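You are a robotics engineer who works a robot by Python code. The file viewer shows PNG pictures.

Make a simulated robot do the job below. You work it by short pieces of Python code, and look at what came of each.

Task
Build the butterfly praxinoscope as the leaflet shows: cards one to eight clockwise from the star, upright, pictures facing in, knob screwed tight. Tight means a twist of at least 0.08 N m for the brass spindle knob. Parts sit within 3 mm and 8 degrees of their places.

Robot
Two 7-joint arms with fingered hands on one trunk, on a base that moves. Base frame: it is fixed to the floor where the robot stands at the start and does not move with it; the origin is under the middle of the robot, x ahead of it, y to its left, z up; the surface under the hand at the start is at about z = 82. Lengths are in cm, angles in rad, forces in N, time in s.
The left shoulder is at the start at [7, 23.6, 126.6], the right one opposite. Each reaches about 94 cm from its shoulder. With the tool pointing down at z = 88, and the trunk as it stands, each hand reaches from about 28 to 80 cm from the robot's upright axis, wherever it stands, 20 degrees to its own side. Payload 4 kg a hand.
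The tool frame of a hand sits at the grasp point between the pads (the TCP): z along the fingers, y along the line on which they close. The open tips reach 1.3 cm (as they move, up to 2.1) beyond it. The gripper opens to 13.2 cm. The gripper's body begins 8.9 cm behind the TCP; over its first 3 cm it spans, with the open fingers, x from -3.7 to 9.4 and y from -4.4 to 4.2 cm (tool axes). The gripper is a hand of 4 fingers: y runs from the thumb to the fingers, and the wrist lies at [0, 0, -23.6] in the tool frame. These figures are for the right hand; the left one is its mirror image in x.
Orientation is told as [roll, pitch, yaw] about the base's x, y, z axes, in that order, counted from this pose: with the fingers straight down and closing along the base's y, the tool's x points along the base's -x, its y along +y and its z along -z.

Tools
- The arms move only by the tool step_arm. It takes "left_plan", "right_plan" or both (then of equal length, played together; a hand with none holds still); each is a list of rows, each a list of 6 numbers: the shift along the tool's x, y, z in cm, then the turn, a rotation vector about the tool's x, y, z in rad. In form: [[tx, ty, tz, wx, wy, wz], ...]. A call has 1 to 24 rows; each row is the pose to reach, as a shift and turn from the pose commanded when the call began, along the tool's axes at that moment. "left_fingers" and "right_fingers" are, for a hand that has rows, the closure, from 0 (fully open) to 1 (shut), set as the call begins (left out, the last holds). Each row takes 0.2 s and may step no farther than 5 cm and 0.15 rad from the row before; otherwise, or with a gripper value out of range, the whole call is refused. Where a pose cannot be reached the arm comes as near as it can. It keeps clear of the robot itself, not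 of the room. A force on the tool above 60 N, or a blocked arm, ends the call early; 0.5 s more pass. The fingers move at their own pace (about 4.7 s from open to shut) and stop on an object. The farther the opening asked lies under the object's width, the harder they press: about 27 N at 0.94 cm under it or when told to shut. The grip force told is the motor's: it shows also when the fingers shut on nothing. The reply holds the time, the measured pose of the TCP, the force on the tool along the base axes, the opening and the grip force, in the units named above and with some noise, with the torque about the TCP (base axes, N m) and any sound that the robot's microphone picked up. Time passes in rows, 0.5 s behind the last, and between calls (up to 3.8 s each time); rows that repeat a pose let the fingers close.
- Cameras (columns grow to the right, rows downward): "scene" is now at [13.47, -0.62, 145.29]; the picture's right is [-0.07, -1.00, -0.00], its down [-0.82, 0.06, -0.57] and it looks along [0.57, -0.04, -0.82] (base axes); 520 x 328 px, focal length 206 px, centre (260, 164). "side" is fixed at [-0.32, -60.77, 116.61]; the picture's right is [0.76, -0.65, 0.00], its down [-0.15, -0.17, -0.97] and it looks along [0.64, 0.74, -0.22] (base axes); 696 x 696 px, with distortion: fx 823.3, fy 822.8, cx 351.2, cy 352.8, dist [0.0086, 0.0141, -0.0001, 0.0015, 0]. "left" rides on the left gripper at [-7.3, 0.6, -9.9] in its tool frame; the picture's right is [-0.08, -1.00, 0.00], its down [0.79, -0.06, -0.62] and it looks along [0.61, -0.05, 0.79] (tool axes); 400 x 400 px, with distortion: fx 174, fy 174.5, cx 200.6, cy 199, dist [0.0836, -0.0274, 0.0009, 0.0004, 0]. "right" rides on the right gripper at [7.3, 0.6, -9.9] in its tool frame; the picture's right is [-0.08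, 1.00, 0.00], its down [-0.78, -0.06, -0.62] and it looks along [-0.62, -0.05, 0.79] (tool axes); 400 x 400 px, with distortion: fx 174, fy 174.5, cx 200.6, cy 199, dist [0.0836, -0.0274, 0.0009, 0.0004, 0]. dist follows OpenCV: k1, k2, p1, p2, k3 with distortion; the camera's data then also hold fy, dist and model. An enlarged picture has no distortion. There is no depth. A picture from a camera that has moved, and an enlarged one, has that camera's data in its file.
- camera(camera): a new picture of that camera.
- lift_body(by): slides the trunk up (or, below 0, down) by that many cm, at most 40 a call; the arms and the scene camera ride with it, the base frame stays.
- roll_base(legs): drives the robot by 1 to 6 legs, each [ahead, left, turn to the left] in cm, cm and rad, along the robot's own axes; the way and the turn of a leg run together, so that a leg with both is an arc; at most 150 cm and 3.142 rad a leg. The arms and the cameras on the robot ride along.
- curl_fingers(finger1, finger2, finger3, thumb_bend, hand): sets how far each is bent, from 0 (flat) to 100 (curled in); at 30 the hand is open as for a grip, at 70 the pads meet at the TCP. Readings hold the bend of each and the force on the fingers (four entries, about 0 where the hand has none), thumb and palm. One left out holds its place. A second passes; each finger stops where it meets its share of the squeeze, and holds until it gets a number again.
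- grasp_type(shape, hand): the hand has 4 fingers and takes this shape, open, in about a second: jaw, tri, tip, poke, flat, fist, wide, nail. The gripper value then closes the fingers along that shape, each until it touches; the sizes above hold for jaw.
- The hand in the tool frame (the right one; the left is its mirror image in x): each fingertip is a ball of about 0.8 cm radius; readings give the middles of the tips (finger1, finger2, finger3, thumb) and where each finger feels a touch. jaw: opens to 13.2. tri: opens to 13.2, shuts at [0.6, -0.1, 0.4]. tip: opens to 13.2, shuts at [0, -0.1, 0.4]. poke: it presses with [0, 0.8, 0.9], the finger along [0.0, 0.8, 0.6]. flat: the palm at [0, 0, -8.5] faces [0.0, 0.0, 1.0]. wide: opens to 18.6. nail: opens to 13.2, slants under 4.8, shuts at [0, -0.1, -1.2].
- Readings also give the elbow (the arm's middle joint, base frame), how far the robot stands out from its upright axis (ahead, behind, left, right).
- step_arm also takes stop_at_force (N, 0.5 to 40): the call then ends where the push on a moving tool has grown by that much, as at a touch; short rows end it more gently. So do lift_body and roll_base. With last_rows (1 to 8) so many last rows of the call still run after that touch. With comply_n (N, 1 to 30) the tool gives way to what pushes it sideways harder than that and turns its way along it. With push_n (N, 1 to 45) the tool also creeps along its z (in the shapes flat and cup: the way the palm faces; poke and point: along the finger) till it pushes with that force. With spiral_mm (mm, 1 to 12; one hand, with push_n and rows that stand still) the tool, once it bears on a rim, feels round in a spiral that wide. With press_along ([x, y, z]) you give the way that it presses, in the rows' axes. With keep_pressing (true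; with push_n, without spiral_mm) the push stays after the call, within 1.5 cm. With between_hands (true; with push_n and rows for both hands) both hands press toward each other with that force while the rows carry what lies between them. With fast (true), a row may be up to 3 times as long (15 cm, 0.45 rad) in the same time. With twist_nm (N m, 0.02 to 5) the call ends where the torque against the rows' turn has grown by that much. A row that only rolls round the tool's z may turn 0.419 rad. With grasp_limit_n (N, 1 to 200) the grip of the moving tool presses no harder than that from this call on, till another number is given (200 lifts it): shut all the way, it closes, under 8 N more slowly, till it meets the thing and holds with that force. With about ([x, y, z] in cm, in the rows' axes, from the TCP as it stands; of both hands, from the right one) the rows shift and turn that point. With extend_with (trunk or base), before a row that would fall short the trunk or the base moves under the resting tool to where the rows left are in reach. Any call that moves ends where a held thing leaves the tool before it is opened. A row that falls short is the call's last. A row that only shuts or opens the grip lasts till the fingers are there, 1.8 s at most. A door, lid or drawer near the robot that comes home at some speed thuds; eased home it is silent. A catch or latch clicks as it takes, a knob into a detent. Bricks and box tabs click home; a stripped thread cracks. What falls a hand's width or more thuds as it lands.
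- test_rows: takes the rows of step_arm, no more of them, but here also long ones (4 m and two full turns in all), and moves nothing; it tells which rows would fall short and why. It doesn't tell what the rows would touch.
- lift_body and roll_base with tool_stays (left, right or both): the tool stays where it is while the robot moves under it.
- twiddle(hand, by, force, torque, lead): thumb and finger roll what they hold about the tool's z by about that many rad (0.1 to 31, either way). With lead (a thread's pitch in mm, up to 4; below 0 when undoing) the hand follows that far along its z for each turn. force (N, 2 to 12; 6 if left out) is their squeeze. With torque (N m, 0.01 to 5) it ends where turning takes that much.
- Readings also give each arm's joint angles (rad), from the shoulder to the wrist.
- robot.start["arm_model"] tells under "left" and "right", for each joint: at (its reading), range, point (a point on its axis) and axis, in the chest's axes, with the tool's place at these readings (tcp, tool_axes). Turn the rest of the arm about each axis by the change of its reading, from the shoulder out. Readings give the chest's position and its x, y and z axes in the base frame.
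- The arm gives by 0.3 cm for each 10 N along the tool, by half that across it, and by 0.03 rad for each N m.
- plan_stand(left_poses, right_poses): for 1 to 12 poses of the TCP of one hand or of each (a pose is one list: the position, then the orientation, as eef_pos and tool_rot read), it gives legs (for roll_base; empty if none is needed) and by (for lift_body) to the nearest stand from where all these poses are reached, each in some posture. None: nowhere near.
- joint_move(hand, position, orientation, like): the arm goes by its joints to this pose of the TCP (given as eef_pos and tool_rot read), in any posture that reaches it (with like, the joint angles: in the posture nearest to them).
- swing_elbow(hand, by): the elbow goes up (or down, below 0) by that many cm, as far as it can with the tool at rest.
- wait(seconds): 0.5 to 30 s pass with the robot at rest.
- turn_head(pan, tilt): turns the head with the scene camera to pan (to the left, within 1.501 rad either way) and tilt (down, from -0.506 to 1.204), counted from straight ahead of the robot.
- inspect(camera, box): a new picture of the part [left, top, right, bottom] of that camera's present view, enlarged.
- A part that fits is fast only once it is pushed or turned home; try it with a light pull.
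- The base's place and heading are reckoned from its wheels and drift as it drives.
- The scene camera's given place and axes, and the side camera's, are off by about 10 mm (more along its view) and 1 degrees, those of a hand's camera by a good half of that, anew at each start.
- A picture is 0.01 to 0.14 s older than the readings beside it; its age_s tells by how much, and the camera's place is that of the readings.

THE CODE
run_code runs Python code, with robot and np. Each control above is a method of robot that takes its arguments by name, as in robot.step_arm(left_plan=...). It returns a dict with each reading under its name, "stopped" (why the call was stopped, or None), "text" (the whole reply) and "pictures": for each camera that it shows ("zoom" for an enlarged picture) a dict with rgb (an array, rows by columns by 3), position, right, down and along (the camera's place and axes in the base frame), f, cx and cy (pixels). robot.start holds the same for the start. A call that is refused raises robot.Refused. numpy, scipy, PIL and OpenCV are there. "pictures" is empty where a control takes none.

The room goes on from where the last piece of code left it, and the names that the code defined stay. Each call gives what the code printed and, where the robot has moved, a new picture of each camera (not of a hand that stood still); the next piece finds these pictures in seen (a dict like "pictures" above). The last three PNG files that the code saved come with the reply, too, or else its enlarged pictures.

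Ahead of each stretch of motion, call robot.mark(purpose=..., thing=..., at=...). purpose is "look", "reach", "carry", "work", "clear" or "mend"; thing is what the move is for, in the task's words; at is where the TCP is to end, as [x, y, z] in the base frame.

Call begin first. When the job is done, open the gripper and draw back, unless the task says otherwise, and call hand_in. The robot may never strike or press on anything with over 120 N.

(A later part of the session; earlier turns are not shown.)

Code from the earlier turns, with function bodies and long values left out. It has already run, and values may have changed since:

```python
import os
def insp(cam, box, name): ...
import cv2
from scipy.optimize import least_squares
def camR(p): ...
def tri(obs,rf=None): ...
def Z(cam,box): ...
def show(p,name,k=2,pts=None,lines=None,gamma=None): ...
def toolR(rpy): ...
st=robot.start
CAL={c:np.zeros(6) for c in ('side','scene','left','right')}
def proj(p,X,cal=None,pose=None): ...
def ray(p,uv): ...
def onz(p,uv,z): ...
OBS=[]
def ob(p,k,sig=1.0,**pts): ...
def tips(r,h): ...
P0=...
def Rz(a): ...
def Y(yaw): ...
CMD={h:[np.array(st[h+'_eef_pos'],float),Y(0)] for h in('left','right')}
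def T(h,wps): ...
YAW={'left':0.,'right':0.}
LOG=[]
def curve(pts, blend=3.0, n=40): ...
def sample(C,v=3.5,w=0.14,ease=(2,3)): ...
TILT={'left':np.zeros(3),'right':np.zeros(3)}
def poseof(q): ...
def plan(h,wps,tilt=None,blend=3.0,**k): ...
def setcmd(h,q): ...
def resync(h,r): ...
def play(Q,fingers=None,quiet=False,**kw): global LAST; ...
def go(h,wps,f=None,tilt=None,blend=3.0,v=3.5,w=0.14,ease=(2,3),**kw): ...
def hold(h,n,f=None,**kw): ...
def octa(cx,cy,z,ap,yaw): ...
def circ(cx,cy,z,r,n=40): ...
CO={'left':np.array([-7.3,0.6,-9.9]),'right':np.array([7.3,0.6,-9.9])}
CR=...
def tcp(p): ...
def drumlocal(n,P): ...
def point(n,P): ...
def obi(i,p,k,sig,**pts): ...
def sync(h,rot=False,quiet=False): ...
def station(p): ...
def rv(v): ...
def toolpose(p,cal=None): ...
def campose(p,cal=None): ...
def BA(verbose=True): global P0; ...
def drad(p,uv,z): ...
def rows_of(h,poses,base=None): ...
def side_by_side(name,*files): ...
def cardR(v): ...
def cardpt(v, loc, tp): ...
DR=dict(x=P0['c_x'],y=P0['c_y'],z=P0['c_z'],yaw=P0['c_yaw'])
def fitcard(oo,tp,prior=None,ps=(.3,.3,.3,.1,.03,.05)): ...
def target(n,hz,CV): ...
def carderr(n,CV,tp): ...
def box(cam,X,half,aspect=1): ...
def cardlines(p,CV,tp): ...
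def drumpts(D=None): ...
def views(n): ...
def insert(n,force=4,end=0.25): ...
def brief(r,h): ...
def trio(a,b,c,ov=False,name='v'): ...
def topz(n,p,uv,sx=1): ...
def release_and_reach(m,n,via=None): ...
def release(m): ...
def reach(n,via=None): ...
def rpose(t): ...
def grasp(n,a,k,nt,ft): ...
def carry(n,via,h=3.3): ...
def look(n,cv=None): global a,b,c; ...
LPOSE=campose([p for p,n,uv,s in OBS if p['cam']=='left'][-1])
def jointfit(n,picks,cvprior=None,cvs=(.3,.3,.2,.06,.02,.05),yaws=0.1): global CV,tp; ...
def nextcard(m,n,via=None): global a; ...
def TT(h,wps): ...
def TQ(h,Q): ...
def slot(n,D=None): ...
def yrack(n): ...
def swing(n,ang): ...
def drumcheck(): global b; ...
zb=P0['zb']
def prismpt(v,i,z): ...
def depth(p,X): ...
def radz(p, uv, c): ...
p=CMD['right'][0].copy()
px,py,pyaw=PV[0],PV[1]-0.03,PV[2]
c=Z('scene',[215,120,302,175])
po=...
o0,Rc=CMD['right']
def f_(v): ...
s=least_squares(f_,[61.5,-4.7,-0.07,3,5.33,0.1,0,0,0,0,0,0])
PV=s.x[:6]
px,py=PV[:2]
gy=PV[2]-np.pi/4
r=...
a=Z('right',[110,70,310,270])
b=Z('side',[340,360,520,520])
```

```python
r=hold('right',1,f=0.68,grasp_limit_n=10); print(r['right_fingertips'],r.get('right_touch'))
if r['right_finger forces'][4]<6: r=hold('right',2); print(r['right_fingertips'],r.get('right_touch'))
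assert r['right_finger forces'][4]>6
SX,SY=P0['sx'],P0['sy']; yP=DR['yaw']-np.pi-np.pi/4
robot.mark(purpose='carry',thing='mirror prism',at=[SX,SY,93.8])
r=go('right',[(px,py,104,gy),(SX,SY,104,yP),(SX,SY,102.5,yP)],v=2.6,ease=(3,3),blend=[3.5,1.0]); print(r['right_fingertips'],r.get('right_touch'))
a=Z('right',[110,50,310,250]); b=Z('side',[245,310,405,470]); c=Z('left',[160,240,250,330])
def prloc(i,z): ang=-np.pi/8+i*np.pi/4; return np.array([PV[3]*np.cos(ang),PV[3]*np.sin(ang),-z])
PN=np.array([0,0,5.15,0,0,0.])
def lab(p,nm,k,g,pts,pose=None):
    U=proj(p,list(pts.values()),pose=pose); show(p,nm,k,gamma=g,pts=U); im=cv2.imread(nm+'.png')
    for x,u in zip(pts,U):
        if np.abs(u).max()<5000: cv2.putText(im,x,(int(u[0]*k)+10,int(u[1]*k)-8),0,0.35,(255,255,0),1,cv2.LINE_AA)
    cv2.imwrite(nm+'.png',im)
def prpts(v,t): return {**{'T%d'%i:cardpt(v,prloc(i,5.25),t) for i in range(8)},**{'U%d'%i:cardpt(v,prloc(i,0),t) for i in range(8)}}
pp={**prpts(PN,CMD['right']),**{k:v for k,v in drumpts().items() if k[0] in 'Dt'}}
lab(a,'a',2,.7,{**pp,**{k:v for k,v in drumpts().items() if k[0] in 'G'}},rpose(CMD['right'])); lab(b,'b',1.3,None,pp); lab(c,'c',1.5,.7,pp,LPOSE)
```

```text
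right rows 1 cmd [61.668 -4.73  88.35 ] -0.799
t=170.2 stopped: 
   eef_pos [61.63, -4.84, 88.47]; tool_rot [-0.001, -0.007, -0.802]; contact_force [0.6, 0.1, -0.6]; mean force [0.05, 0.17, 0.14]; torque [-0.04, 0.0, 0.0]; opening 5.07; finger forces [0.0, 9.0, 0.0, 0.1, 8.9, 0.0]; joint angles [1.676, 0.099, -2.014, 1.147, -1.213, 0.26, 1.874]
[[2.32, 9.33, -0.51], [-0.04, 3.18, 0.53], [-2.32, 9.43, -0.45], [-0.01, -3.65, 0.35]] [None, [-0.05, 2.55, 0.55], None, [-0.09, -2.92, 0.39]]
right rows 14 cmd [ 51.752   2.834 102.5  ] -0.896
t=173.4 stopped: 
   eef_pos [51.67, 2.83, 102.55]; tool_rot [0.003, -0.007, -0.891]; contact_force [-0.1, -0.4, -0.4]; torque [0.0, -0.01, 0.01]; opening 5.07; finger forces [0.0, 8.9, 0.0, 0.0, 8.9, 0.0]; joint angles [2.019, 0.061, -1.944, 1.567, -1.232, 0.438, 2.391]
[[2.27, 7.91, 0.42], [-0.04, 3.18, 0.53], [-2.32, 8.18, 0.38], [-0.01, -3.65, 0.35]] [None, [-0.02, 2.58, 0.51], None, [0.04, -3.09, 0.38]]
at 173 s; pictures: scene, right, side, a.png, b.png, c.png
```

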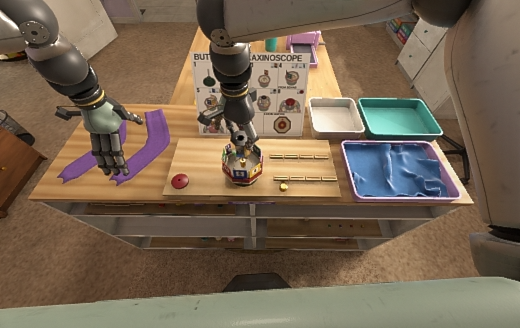

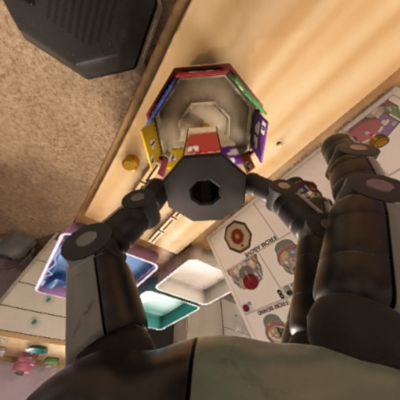

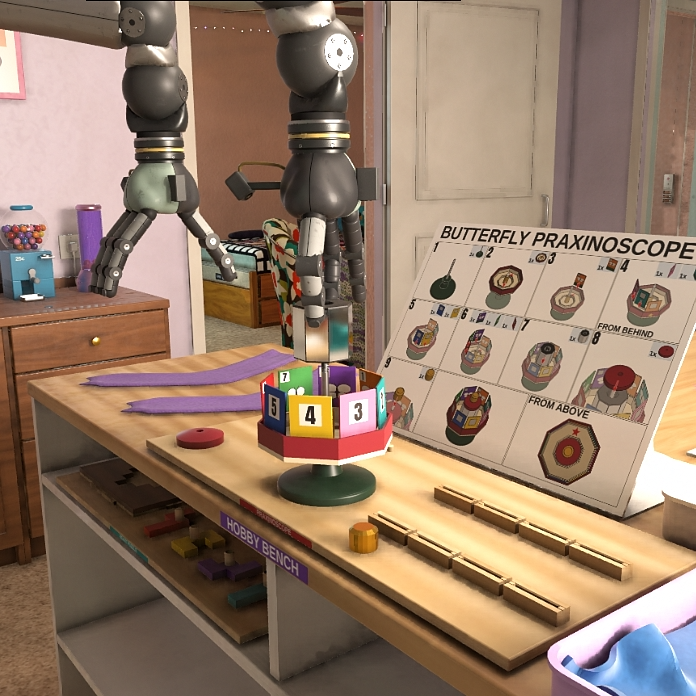

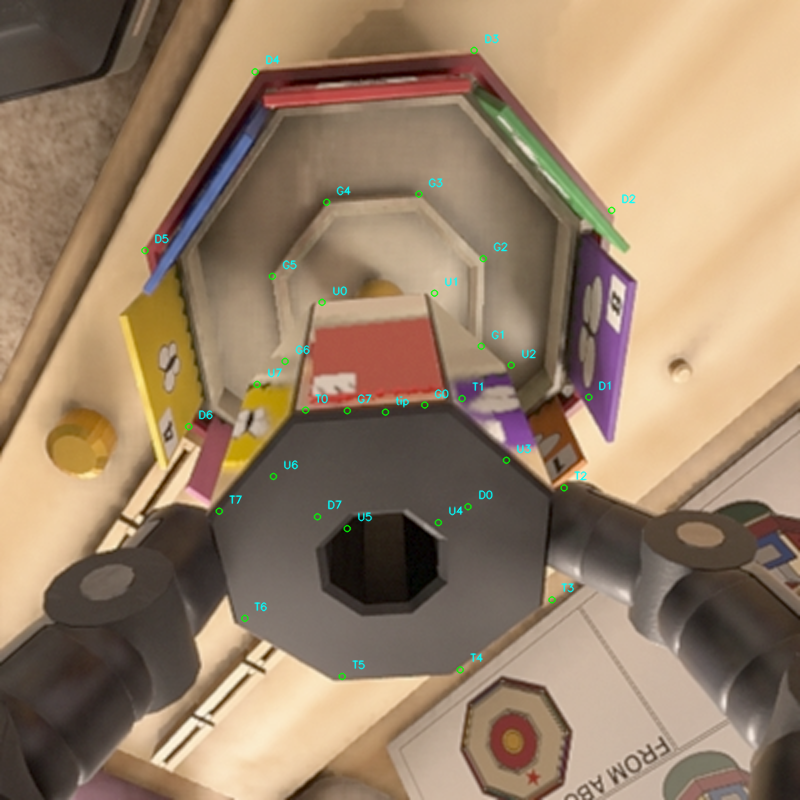

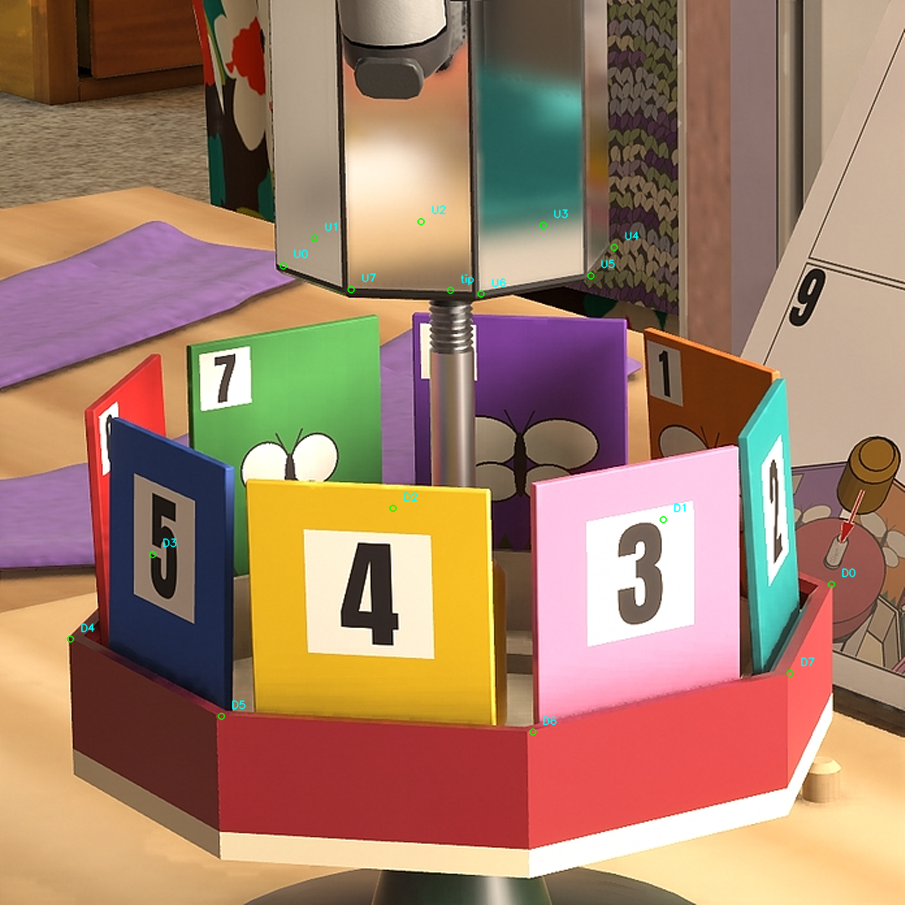

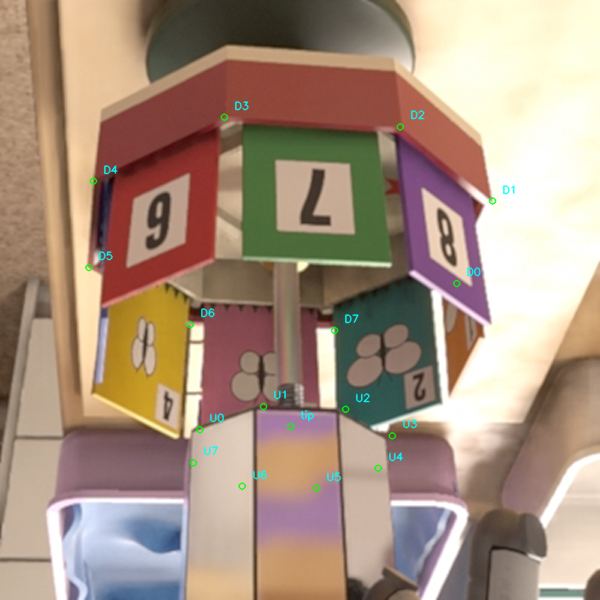

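```python
def genfit(h,picks,ptsf,pr,cvs):
    o0,Rc=CMD[h]; D0=dict(DR); lab_=[]
    def un(v): return (o0+v[:3],rv(v[3:6])@Rc),v[6:12],dict(x=P0['sx']+v[12],y=P0['sy']+v[13],z=D0['z'],yaw=D0['yaw']+v[14])
    def res(v):
        t,cv,D=un(v); dp={**drumpts(D),**ptsf(cv,t)}; out=[]; lab_.clear()
        for p,k,pts in picks:
            pose=hpose(h,t) if p['cam']==h else None if p['cam']=='side' else (LPOSE[0]+v[15:18],LPOSE[1]) if p['cam']=='left' and h=='right' and LPOSE else (campose(p)[0]+(v[18:21] if p['cam']=='scene' else v[15:18]),campose(p)[1])
            for nm,uv in pts.items():
                out+=list((proj(p,dp[nm] if nm in dp else point(nm,P0),pose=pose)-np.array(uv)/k)/(1.5 if nm[0] in 'IG' else 1)); lab_.append(p['cam']+nm)
        return np.r_[out,v[:3]/.15,v[3:6]/.006,(cv-pr)/cvs,v[12:14]/.03,v[14]/.1,v[15:21]/.1]
    s=least_squares(res,np.r_[np.zeros(6),pr,np.zeros(9)],loss='soft_l1',f_scale=2)
    t,cv,D=un(s.x); DR.update(D); e=s.fun[:2*len(lab_)].reshape(-1,2); rms=np.sqrt((e**2).mean())
    print('tool off',s.x[:6],'obj',cv,'drum',{k:round(float(v),3) for k,v in DR.items()},'cams',s.x[15:]); print('rms %.2f'%rms,[(l,np.round(x,1)) for l,x in zip(lab_,e) if np.abs(x).max()>1.8])
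    print('obj at',cardpt(cv,[0,0,0],t),'axis',t[1]@cardR(cv)[:,2])
    return t,cv,rms
def hpose(h,t):
    cc=CAL[h]; R=t[1]@CR[h]; return (t[0]+t[1]@CO[h]+R@cc[:3],R@rv(cc[3:]))
tp,PVh,rms=genfit('right',[(a,2,dict(T0=(295,411),T1=(453,400),T2=(553,490),T7=(209,512),T6=(236,621),T5=(333,680),T4=(451,675),T3=(542,603),U0=(313,302),U1=(427,293),G4=(327,205),G3=(419,196),G2=(484,260),G5=(273,279),D3=(475,53),D4=(255,74))),
 (b,1.3,dict(U0=(277,267),U7=(345,294),U6=(476,300),U5=(586,280),D4=(70,640),D5=(219,717),D6=(528,732),D7=(788,674),D0=(832,586))),
 (c,1.5,dict(U0=(191,432),U1=(254,408),U2=(337,411),U3=(385,438),D3=(224,117),D2=(402,127),D1=(493,202),D4=(94,181)))],prpts,PN,np.array([.3,.3,.3,.05,.05,.05]))
assert rms<1.3
def ctarget(z,cv,ya,xy=None):
    xy=(DR['x'],DR['y']) if xy is None else xy
    R=Y(ya)@cardR(cv).T; return np.r_[np.array([xy[0],xy[1],z])-R@cv[:3],ya,-cv[3:6]]
CMD['right']=[tp[0].copy(),tp[1].copy()]; yP=DR['yaw']-np.pi-np.pi/4
r=play({'right':np.array([ctarget(z,PVh,yP) for z in (97.1,96.6,95.9,95.1,94.3,93.5,92.8,92.3)])},stop_at_force=4); print(r['right_fingertips'],r['right_bend'])
assert not r['stopped'] and min(r['right_fingertips'][0][1],r['right_fingertips'][2][1])>7.6
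r=play({'right':np.array([ctarget(z,PVh,yP) for z in (91.9,91.6,91.3,90.8,90.3,89.8,89.4,89.1,88.85,88.65,88.45)])},stop_at_force=5); print(r['right_fingertips'])
a=Z('right',[80,50,330,300]); b=Z('side',[245,325,405,485]); c=Z('left',[160,235,250,325]); trio(a,b,c)
```

```text
tool off [-0.064 -0.046 -0.084  0.007 -0.002 -0.001] obj [ 0.026 -0.175  5.076  0.001  0.001  0.002] drum {'x': 51.753, 'y': 2.81, 'z': 88.128, 'yaw': 3.025} cams [ 0.023 -0.025 -0.017  0.     0.     0.   ]
rms 0.56 []
obj at [51.547  2.735 97.339] axis [ 0.     0.007 -1.   ]
right rows 8 cmd [51.896  2.9   97.376] -0.902
t=175.9 stopped: 
   eef_pos [51.95, 2.89, 97.51]; tool_rot [-0.005, -0.013, -0.901]; contact_force [-0.4, -0.6, -0.7]; torque [-0.01, -0.02, -0.03]; opening 5.07; finger forces [0.0, 8.9, 0.1, 0.1, 8.8, 0.0]; joint angles [1.944, 0.037, -2.002, 1.55, -1.175, 0.372, 2.409]
[[2.27, 7.91, 0.42], [-0.04, 3.18, 0.53], [-2.32, 8.18, 0.38], [-0.01, -3.65, 0.35]] [26.0, 56.0, 22.0, 54.0]
right rows 11 cmd [51.896  2.9   93.526] -0.902
t=178.4 stopped: 
   eef_pos [51.89, 2.86, 93.84]; tool_rot [-0.005, -0.013, -0.901]; contact_force [0.4, 0.3, 3.4]; torque [-0.03, -0.04, 0.01]; opening 5.1; finger forces [0.0, 9.7, 0.0, 0.1, 9.5, 0.1]; joint angles [1.873, 0.026, -2.028, 1.532, -1.145, 0.309, 2.405]
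[[2.27, 7.91, 0.42], [-0.04, 3.18, 0.53], [-2.32, 8.18, 0.38], [0.0, -3.67, 0.28]]
at 178 s; pictures: scene, right, side, v.png
```

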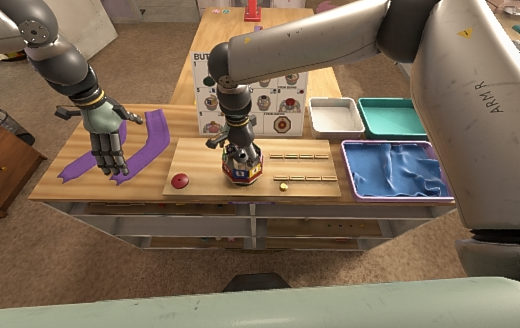

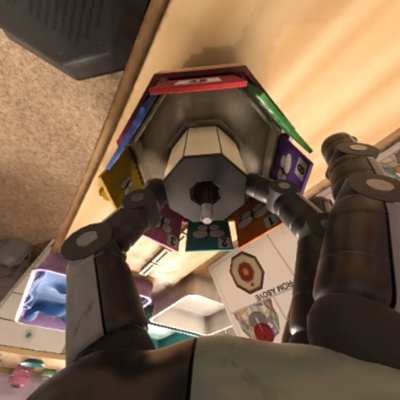

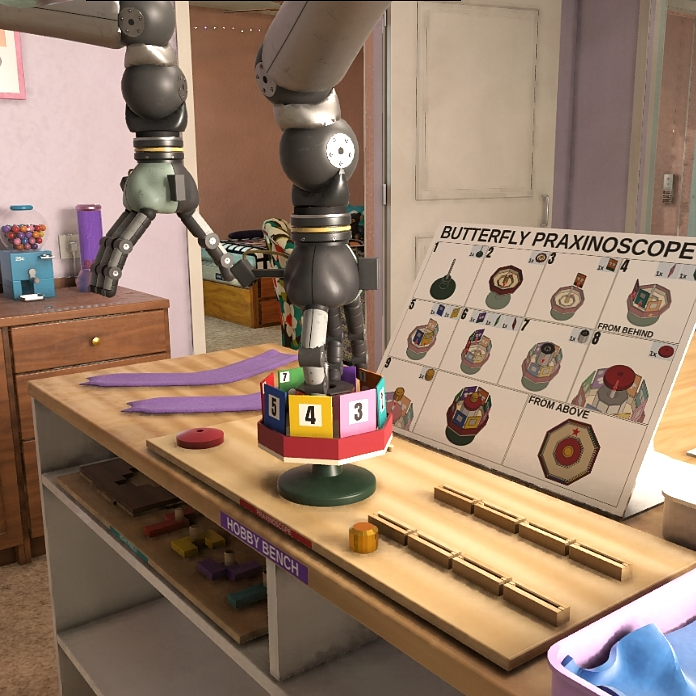

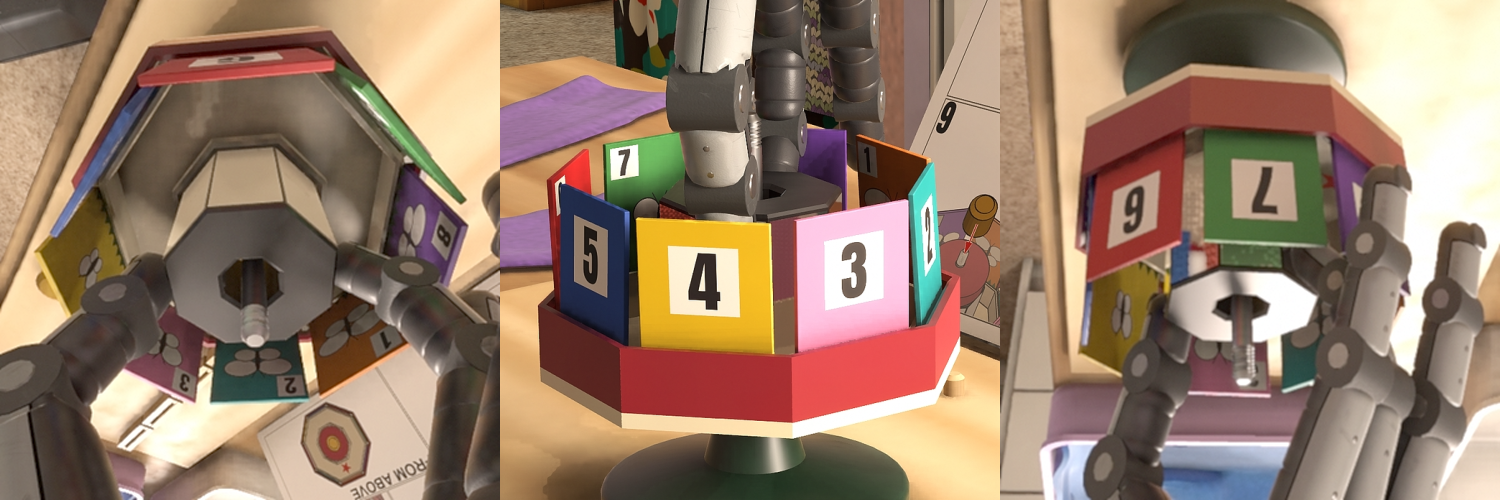

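```python
robot.mark(purpose='clear',thing='mirror prism',at=[47,-22,100])
r=hold('right',1,f=0.53,quiet=True); print(r['right_opening'],r['right_finger forces'],r['right_fingertips'])
assert max(r['right_finger forces'])<0.8
p=CMD['right'][0].copy()
r=go('right',[np.r_[p[0],p[1],100.5,YAW['right'],TILT['right']],(48,-22,100,1.6)],tilt=[0,0,0],blend=1.5,v=3,w=0.145,ease=(4,2),quiet=True)
cx_,cy_=P0['capx'],P0['capy']; yL=1.5
lt=toolpose([p for p,n,uv,s in OBS if p['cam']=='left'][-1]); print(lt[0],CMD['left'][0]); CMD['left']=[lt[0].copy(),lt[1].copy()]; LPOSE=None
robot.mark(purpose='reach',thing='red cap',at=[cx_,cy_,84.6])
r=go('left',[(cx_,cy_,91,yL),(cx_,cy_,86.3,yL)],f=0.6,v=1.5,ease=(2,3),blend=3); print(r['left_fingertips'])
a=Z('left',[100,70,310,280]); b=Z('side',[140,370,270,500]); c=Z('right',[150,200,260,310])
show(a,'a',1.7,gamma=.7,lines=[proj(a,circ(cx_,cy_,zb+z,rr),pose=hpose('left',CMD['left'])) for z,rr in((0.87,2.88),(1.4,.44))]); trio(Z('scene',[210,135,275,190]),b,c)
```

```text
6.2 [0.0, 0.5, 0.0, 0.0, 0.0, 0.0] [[2.34, 10.22, -1.25], [-0.01, 3.84, 0.47], [-2.29, 10.12, -1.18], [-0.03, -4.14, 0.41]]
[ 50.848  33.057 101.744] [ 51.  33. 102.]
left rows 15 cmd [49.602 24.864 86.3  ] 1.5
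t=189.9 stopped: 
   eef_pos [49.77, 24.86, 86.46]; tool_rot [-0.004, -0.001, 1.501]; contact_force [-0.6, -0.7, 0.1]; torque [0.04, -0.01, 0.0]; opening 7.44; finger forces [0.0, 0.0, 0.0, 0.1, 0.0, 0.0]; joint angles [1.808, 0.733, -2.192, 1.868, -1.079, 0.031, -0.552]
[[-2.31, 4.46, 0.52], [-0.02, 4.51, 0.55], [2.25, 4.49, 0.51], [0.04, -4.65, 0.42]]
at 190 s; pictures: scene, right, left, side, a.png, v.png
```

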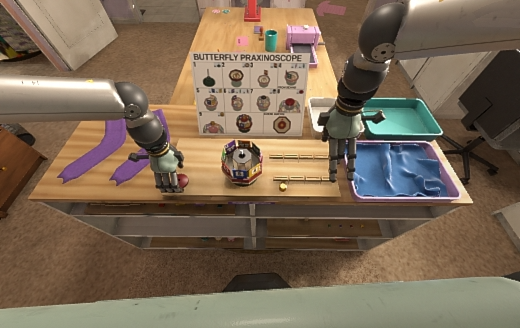

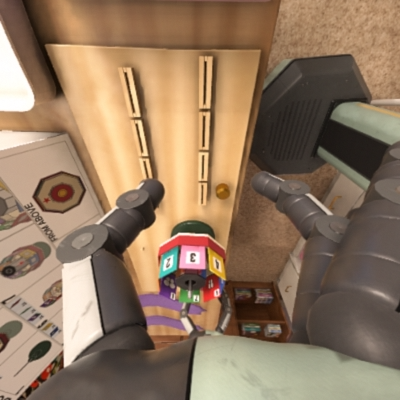

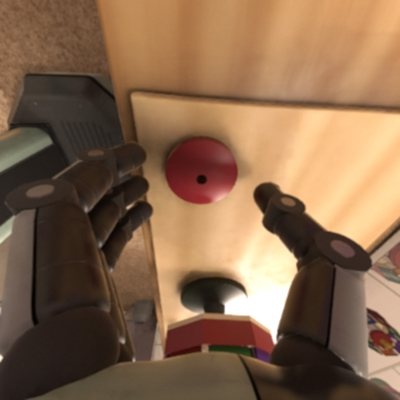

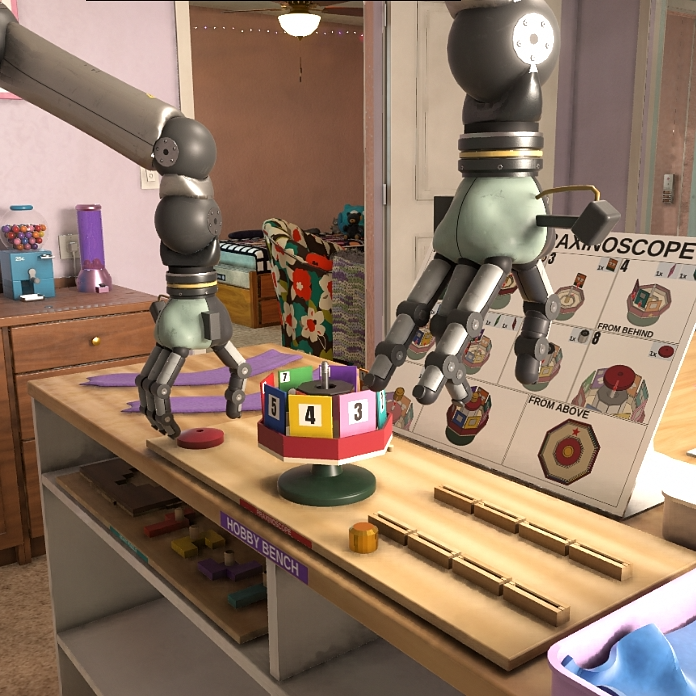

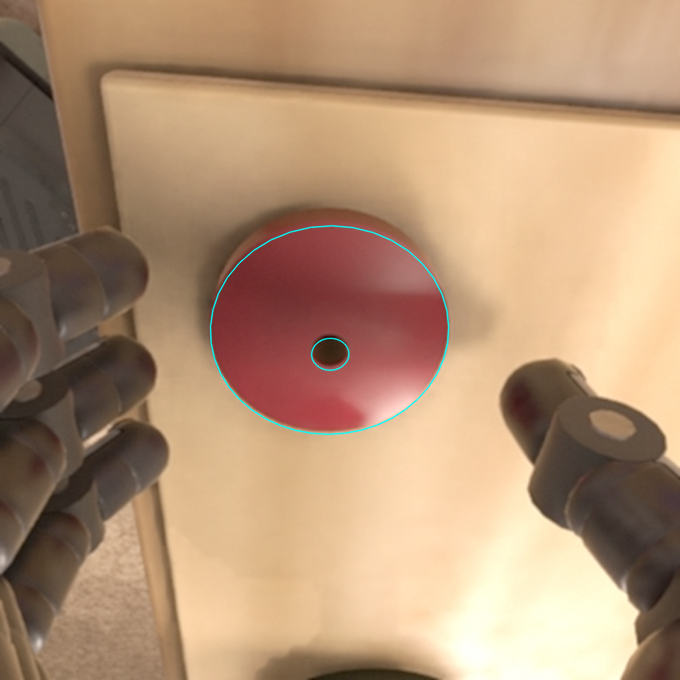

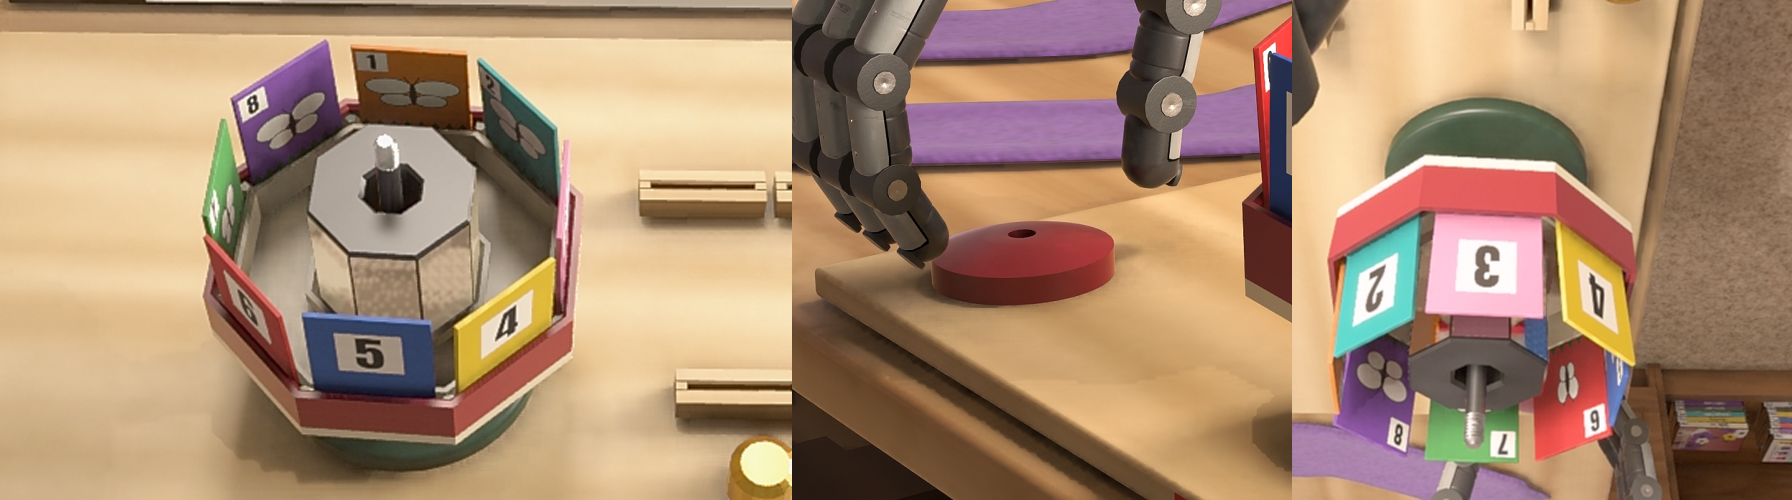

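```python
Q=np.array([np.r_[cx_,cy_+0.03,z,yL,0,0,0] for z in (85.8,85.3,84.95,84.75,84.6,84.5,84.42)])
r=play({'left':Q},{'left':0.635},stop_at_force=2.5)
r=hold('left',2,f=0.85,grasp_limit_n=8); print(r['left_fingertips'],r.get('left_touch'))
a=Z('left',[100,70,310,280]); b=Z('side',[140,375,256,491]); print(tcp(a)[0]); show(a,'a',1.7,gamma=.7); show(b,'b',1)
```

```text
left rows 7 cmd [49.602 24.894 84.42 ] 1.5
t=191.7 stopped: 
   eef_pos [49.73, 24.85, 84.65]; tool_rot [0.006, -0.001, 1.5]; contact_force [-0.3, -1.0, -0.3]; torque [0.0, 0.03, 0.02]; opening 6.7; finger forces [0.0, 0.0, 0.0, 0.0, 0.1, 0.0]; joint angles [1.768, 0.719, -2.197, 1.834, -1.056, 0.021, -0.569]
left rows 2 cmd [49.602 24.894 84.42 ] 1.5
t=193.0 stopped: 
   eef_pos [49.72, 24.86, 84.64]; tool_rot [0.006, -0.001, 1.5]; contact_force [-0.2, -0.6, 0.7]; mean force [0.0, -0.04, 0.64]; torque [0.0, 0.04, -0.03]; opening 4.79; finger forces [1.1, 5.1, 0.4, 0.0, 6.2, 0.0]; joint angles [1.768, 0.719, -2.197, 1.834, -1.056, 0.021, -0.569]
[[-2.36, 2.98, 0.54], [0.04, 3.57, 0.57], [2.38, 2.78, 0.48], [0.05, -3.39, 0.27]] [[-1.9, 2.53, 0.63], [-0.15, 3.09, 0.63], [1.85, 2.31, 0.57], [0.15, -2.76, 0.6]]
[49.675 24.929 84.465]
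at 193 s; pictures: scene, left, side, a.png, b.png
```

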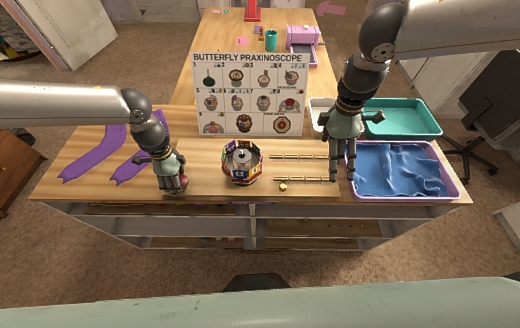

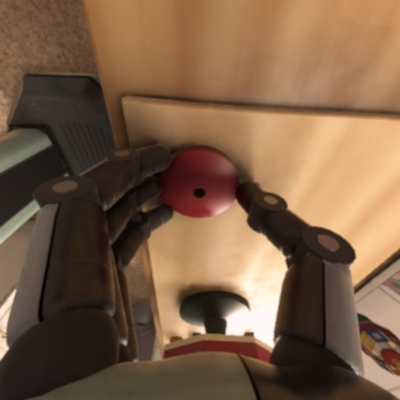

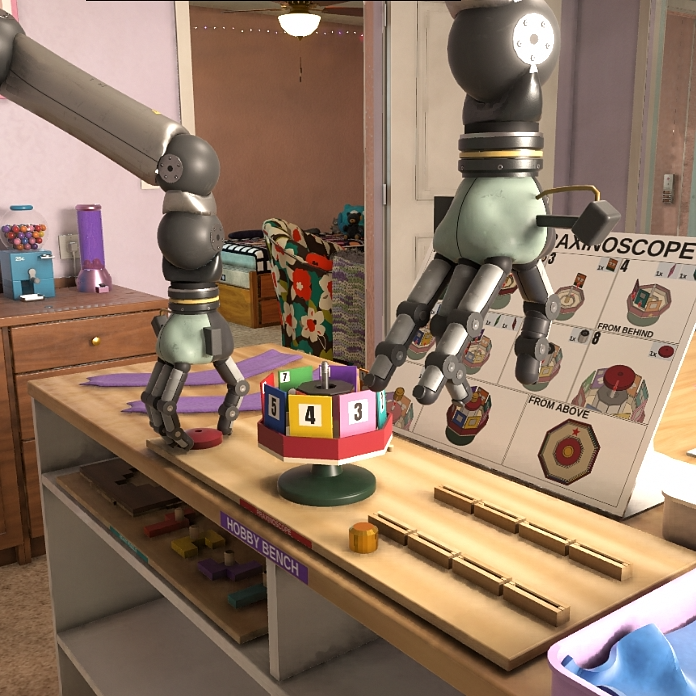

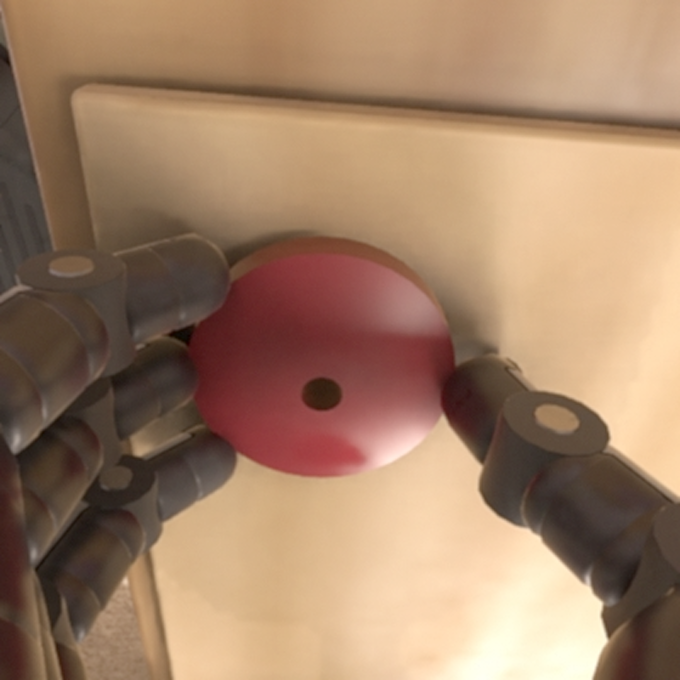

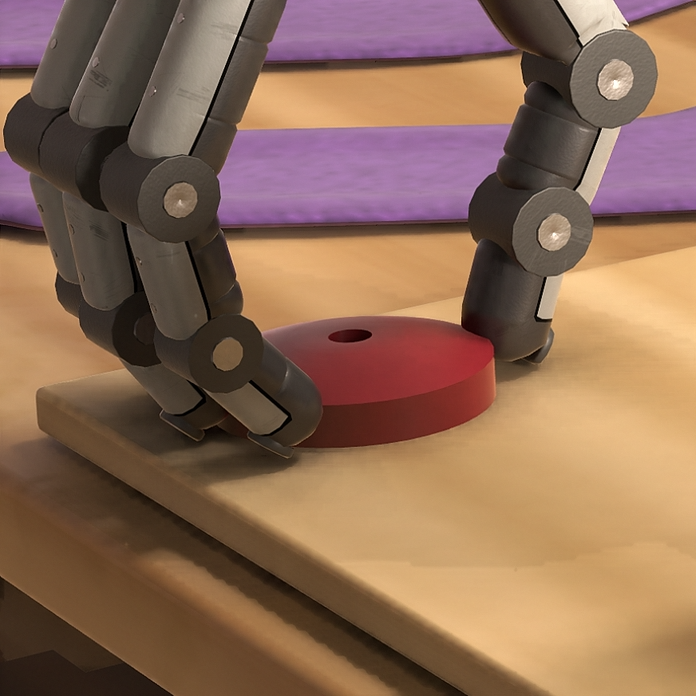

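```python
cap0=a
robot.mark(purpose='carry',thing='red cap',at=[SX,SY,95.4])
t=TQ('left',[(cx_,cy_,99,yL),(SX,SY,99.5,yL),(SX,SY,95,yL)]); print(t); assert 'every row' in t
r=play({'left':np.array([np.r_[cx_,cy_+0.03,z,yL,0,0,0] for z in (84.7,85.2,85.9)])}); print(r['left_fingertips'],r.get('left_touch'))
th=r.get('left_touch')[3]; assert r['left_finger forces'][4]>5 and th[2]<0.85
r=go('left',[(cx_,cy_,92,yL),(cx_+0.7,cy_-7,99.8,yL),(SX+0.15,SY,99.8,yL),(SX+0.15,SY,99.0,yL)],v=2.5,ease=(2,3),blend=[3,3,0.4]); print(r['left_fingertips'],r.get('left_touch'))
a=Z('left',[140,125,260,245]); b=Z('side',[267,290,383,406]); c=box('right',[SX,SY,96],40); d=Z('scene',[205,125,292,180])
show(a,'a',1.5,gamma=.7); show(b,'b',1); show(c,'c',1.5,gamma=.7); side_by_side('a','a','c'); os.remove('c.png'); show(d,'d',1.5)
```

```text
every row is in reach
left rows 3 cmd [49.602 24.894 85.9  ] 1.5
t=194.1 stopped: 
   eef_pos [49.69, 24.79, 86.09]; tool_rot [0.004, -0.001, 1.5]; contact_force [0.3, 0.3, 0.2]; torque [0.01, -0.01, 0.0]; opening 4.75; finger forces [1.2, 5.1, 0.5, 0.0, 6.2, 0.0]; joint angles [1.794, 0.731, -2.187, 1.855, -1.08, 0.035, -0.56]
[[-2.36, 2.98, 0.54], [0.04, 3.57, 0.57], [2.38, 2.78, 0.48], [0.05, -3.39, 0.27]] [[-1.78, 2.37, 0.64], [-0.08, 3.06, 0.76], [1.88, 2.29, 0.79], [0.09, -2.77, 0.61]]
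left rows 16 cmd [51.902  2.834 99.   ] 1.5
t=198.3 stopped: 
   eef_pos [52.02, 2.83, 99.21]; tool_rot [0.006, -0.001, 1.5]; contact_force [0.5, -0.6, 0.4]; torque [0.01, -0.01, 0.01]; opening 4.77; finger forces [1.2, 5.2, 0.7, 0.1, 6.4, 0.1]; joint angles [1.983, 0.197, -2.004, 1.672, -1.185, 0.368, -0.183]
[[-2.36, 2.98, 0.54], [-0.05, 3.62, 0.43], [2.38, 2.78, 0.48], [0.05, -3.39, 0.27]] [[-1.8, 2.46, 0.56], [-0.12, 2.96, 0.57], [1.9, 2.24, 0.61], [0.13, -2.69, 0.6]]
at 198 s; pictures: scene, left, side, b.png, a.png, d.png
```

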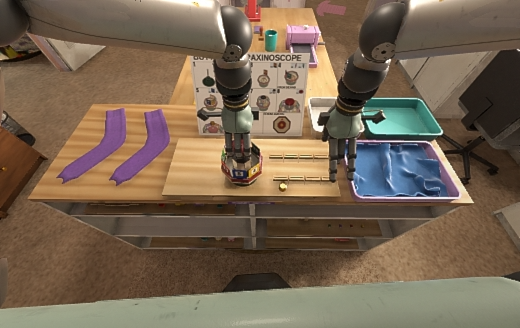

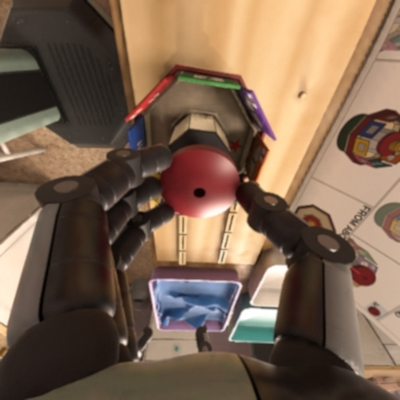

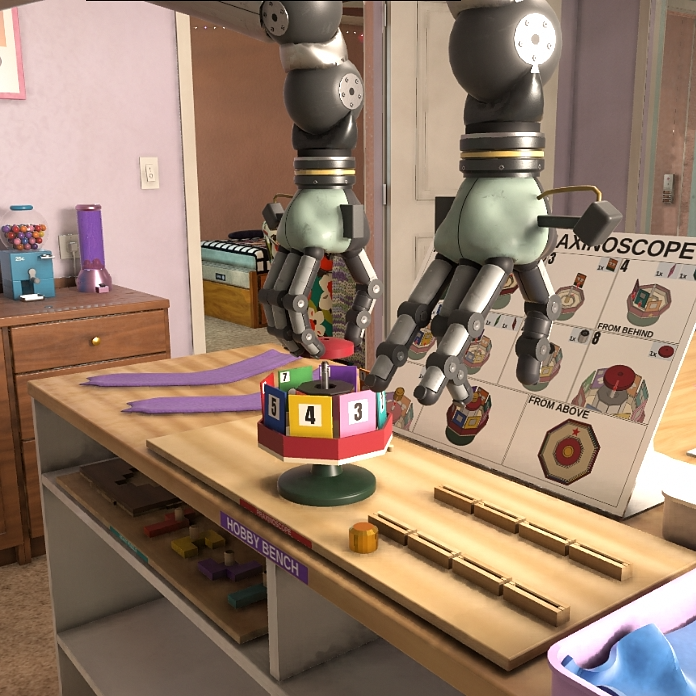

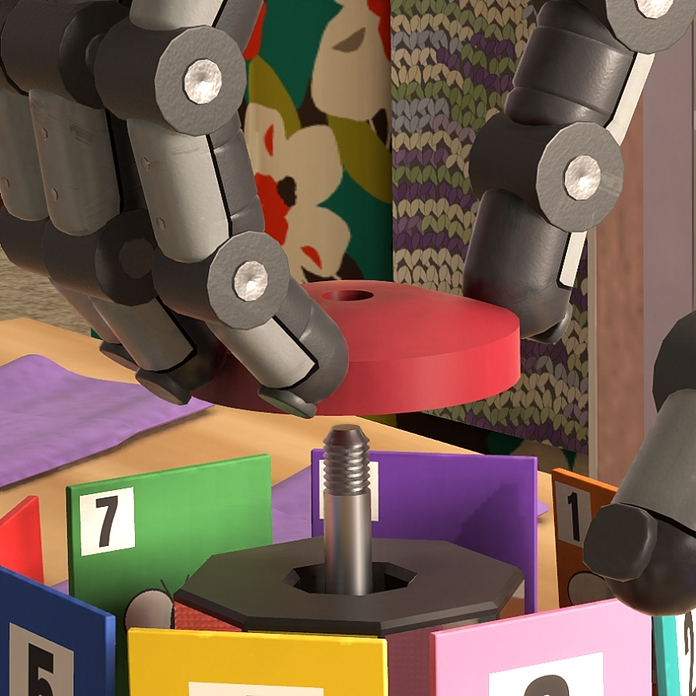

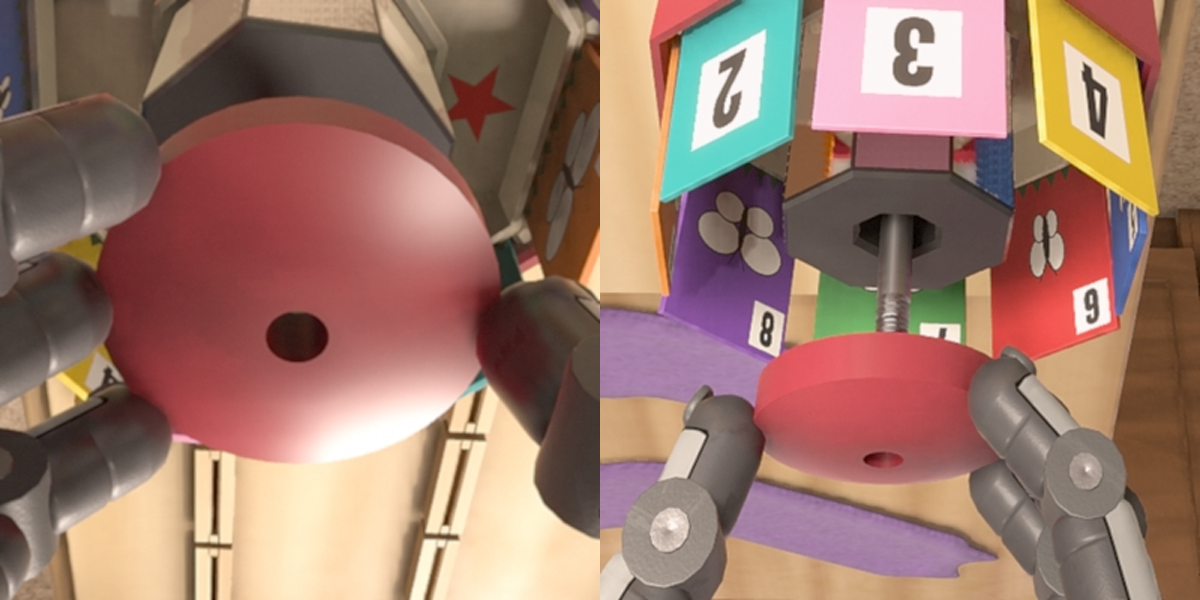

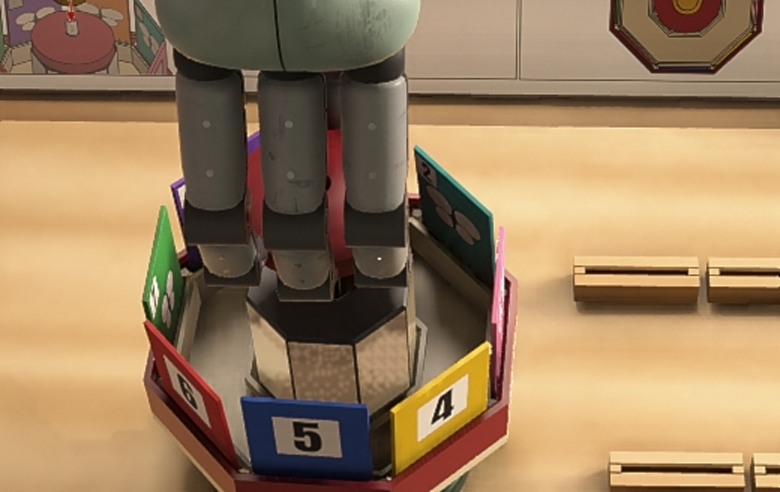

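```python
print('prism top',radz(b,(349,578),(SX,SY))[1]+zb-DR['z'])
def prtop(): return {'P%d'%i:v for i,v in enumerate(octa(DR['x'],DR['y'],DR['z']+5.76,2.785,DR['yaw'])[:8])}
def cappts(v,t): return {'hole':cardpt(v,[0,0,-1.4],t),'Pc':np.array([DR['x'],DR['y'],DR['z']+5.88]),**prtop()}
tp,KV,rms=genfit('left',[(a,1.5,dict(hole=(297,337),P3=(245,17),P2=(380,36),P4=(143,101),P1=(454,146))),(b,1,dict(hole=(348,296),Pc=(349,578),P4=(175,597),P5=(244,625),P7=(499,612),P0=(523,575),tip=(346,427))),
 (c,1.5,dict(hole=(282,460),Pc=(297,233),P6=(352,170),P7=(252,167),P0=(183,203),P5=(414,210)))],cappts,np.array([0,0.15,1.4,0,0,0]),np.array([.3,.3,.2,.01,.01,.01]))
print('spindle',SX,SY, 'right view of spindle',proj(c,[SX,SY,95.8])*1.5-proj(c,[DR['x'],DR['y'],DR['z']+5.88])*1.5)
```

```text
prism top 5.9745435147376895
tool off [ 0.155 -0.058  0.014  0.003  0.005  0.006] obj [-0.073  0.203  1.429  0.     0.     0.   ] drum {'x': 51.752, 'y': 2.834, 'z': 88.128, 'yaw': 3.025} cams [-0.133 -0.028 -0.242  0.     0.     0.   ]
rms 1.99 [('leftP1', array([-0.4, -3.4])), ('sidePc', array([0.4, 5.6])), ('sideP4', array([-0.9,  4.4])), ('sideP5', array([0.8, 6. ])), ('sideP7', array([-1.9,  2.9])), ('sideP0', array([-0.4,  4.6])), ('rightP0', array([ 0.8, -1.8]))]
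obj at [51.853  2.867 97.587] axis [-0.005  0.003 -1.   ]
spindle 51.75222268630436 2.8341678887788615 right view of spindle [-3.344 73.855]
at 198 s; pictures: none, as the robot has not moved
```

```python
def prtop(): return {'P%d'%i:v for i,v in enumerate(octa(DR['x'],DR['y'],DR['z']+5.84,2.785,DR['yaw'])[:8])}
def cappts(v,t): return {'hole':cardpt(v,[0,0,-1.4],t),'Pc':np.array([DR['x'],DR['y'],DR['z']+5.97]),**prtop()}
tp,KV,rms=genfit('left',[(a,1.5,dict(hole=(297,337),P3=(245,17),P2=(380,36),P4=(143,101),P1=(454,146))),(b,1,dict(hole=(348,296),Pc=(349,578),P4=(175,597),P5=(244,625),P7=(499,612),P0=(523,575),tip=(346,427))),
 (c,1.5,dict(hole=(282,460),Pc=(297,233),P6=(352,170),P7=(252,167),P0=(183,203),P5=(414,210)))],cappts,np.array([0,0.15,1.4,0,0,0]),np.array([.3,.3,.2,.01,.01,.01]))
assert rms<1.2
CMD['left']=[tp[0].copy(),tp[1].copy()]
robot.mark(purpose='carry',thing='red cap',at=[float(v) for v in ctarget(94.1,KV,yL,(SX,SY))[:3]])
r=play({'left':np.array([ctarget(z,KV,yL,(SX,SY)) for z in (97.4,97.1,96.85,96.65,96.45,96.2,95.85,95.45,95.05,94.7,94.45,94.25,94.1,94.0)])},stop_at_force=2.5); print(r['left_fingertips'],r.get('left_touch'))
a=Z('left',[120,100,280,260]); b=Z('side',[267,320,383,436]); c=box('right',[SX,SY,95],40); trio(a,b,c)
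```

```text
tool off [ 0.155 -0.044  0.052  0.003  0.005  0.007] obj [-0.06   0.202  1.451  0.     0.    -0.   ] drum {'x': 51.752, 'y': 2.834, 'z': 88.128, 'yaw': 3.025} cams [-0.127  0.05  -0.205  0.     0.     0.   ]
rms 1.10 [('leftP1', array([-0.2, -3.2])), ('sideP4', array([-1.9, -0.5])), ('sideP7', array([-2.9, -2. ]))]
obj at [51.852  2.868 97.602] axis [-0.005  0.003 -1.   ]
left rows 14 cmd [51.95   2.759 95.451] 1.5
t=201.4 stopped: 
   eef_pos [51.89, 2.92, 95.63]; tool_rot [-0.004, -0.003, 1.491]; contact_force [-0.2, -0.3, 2.0]; torque [0.02, 0.01, 0.0]; opening 4.77; finger forces [1.5, 5.9, 0.8, 0.0, 6.7, 0.0]; joint angles [1.92, 0.19, -2.03, 1.67, -1.148, 0.297, -0.185]
[[-2.36, 2.98, 0.54], [-0.05, 3.62, 0.43], [2.38, 2.78, 0.48], [0.05, -3.39, 0.27]] [[-1.83, 2.41, 0.59], [-0.13, 2.97, 0.61], [1.9, 2.19, 0.54], [0.09, -2.7, 0.65]]
at 201 s; pictures: scene, left, side, v.png
```

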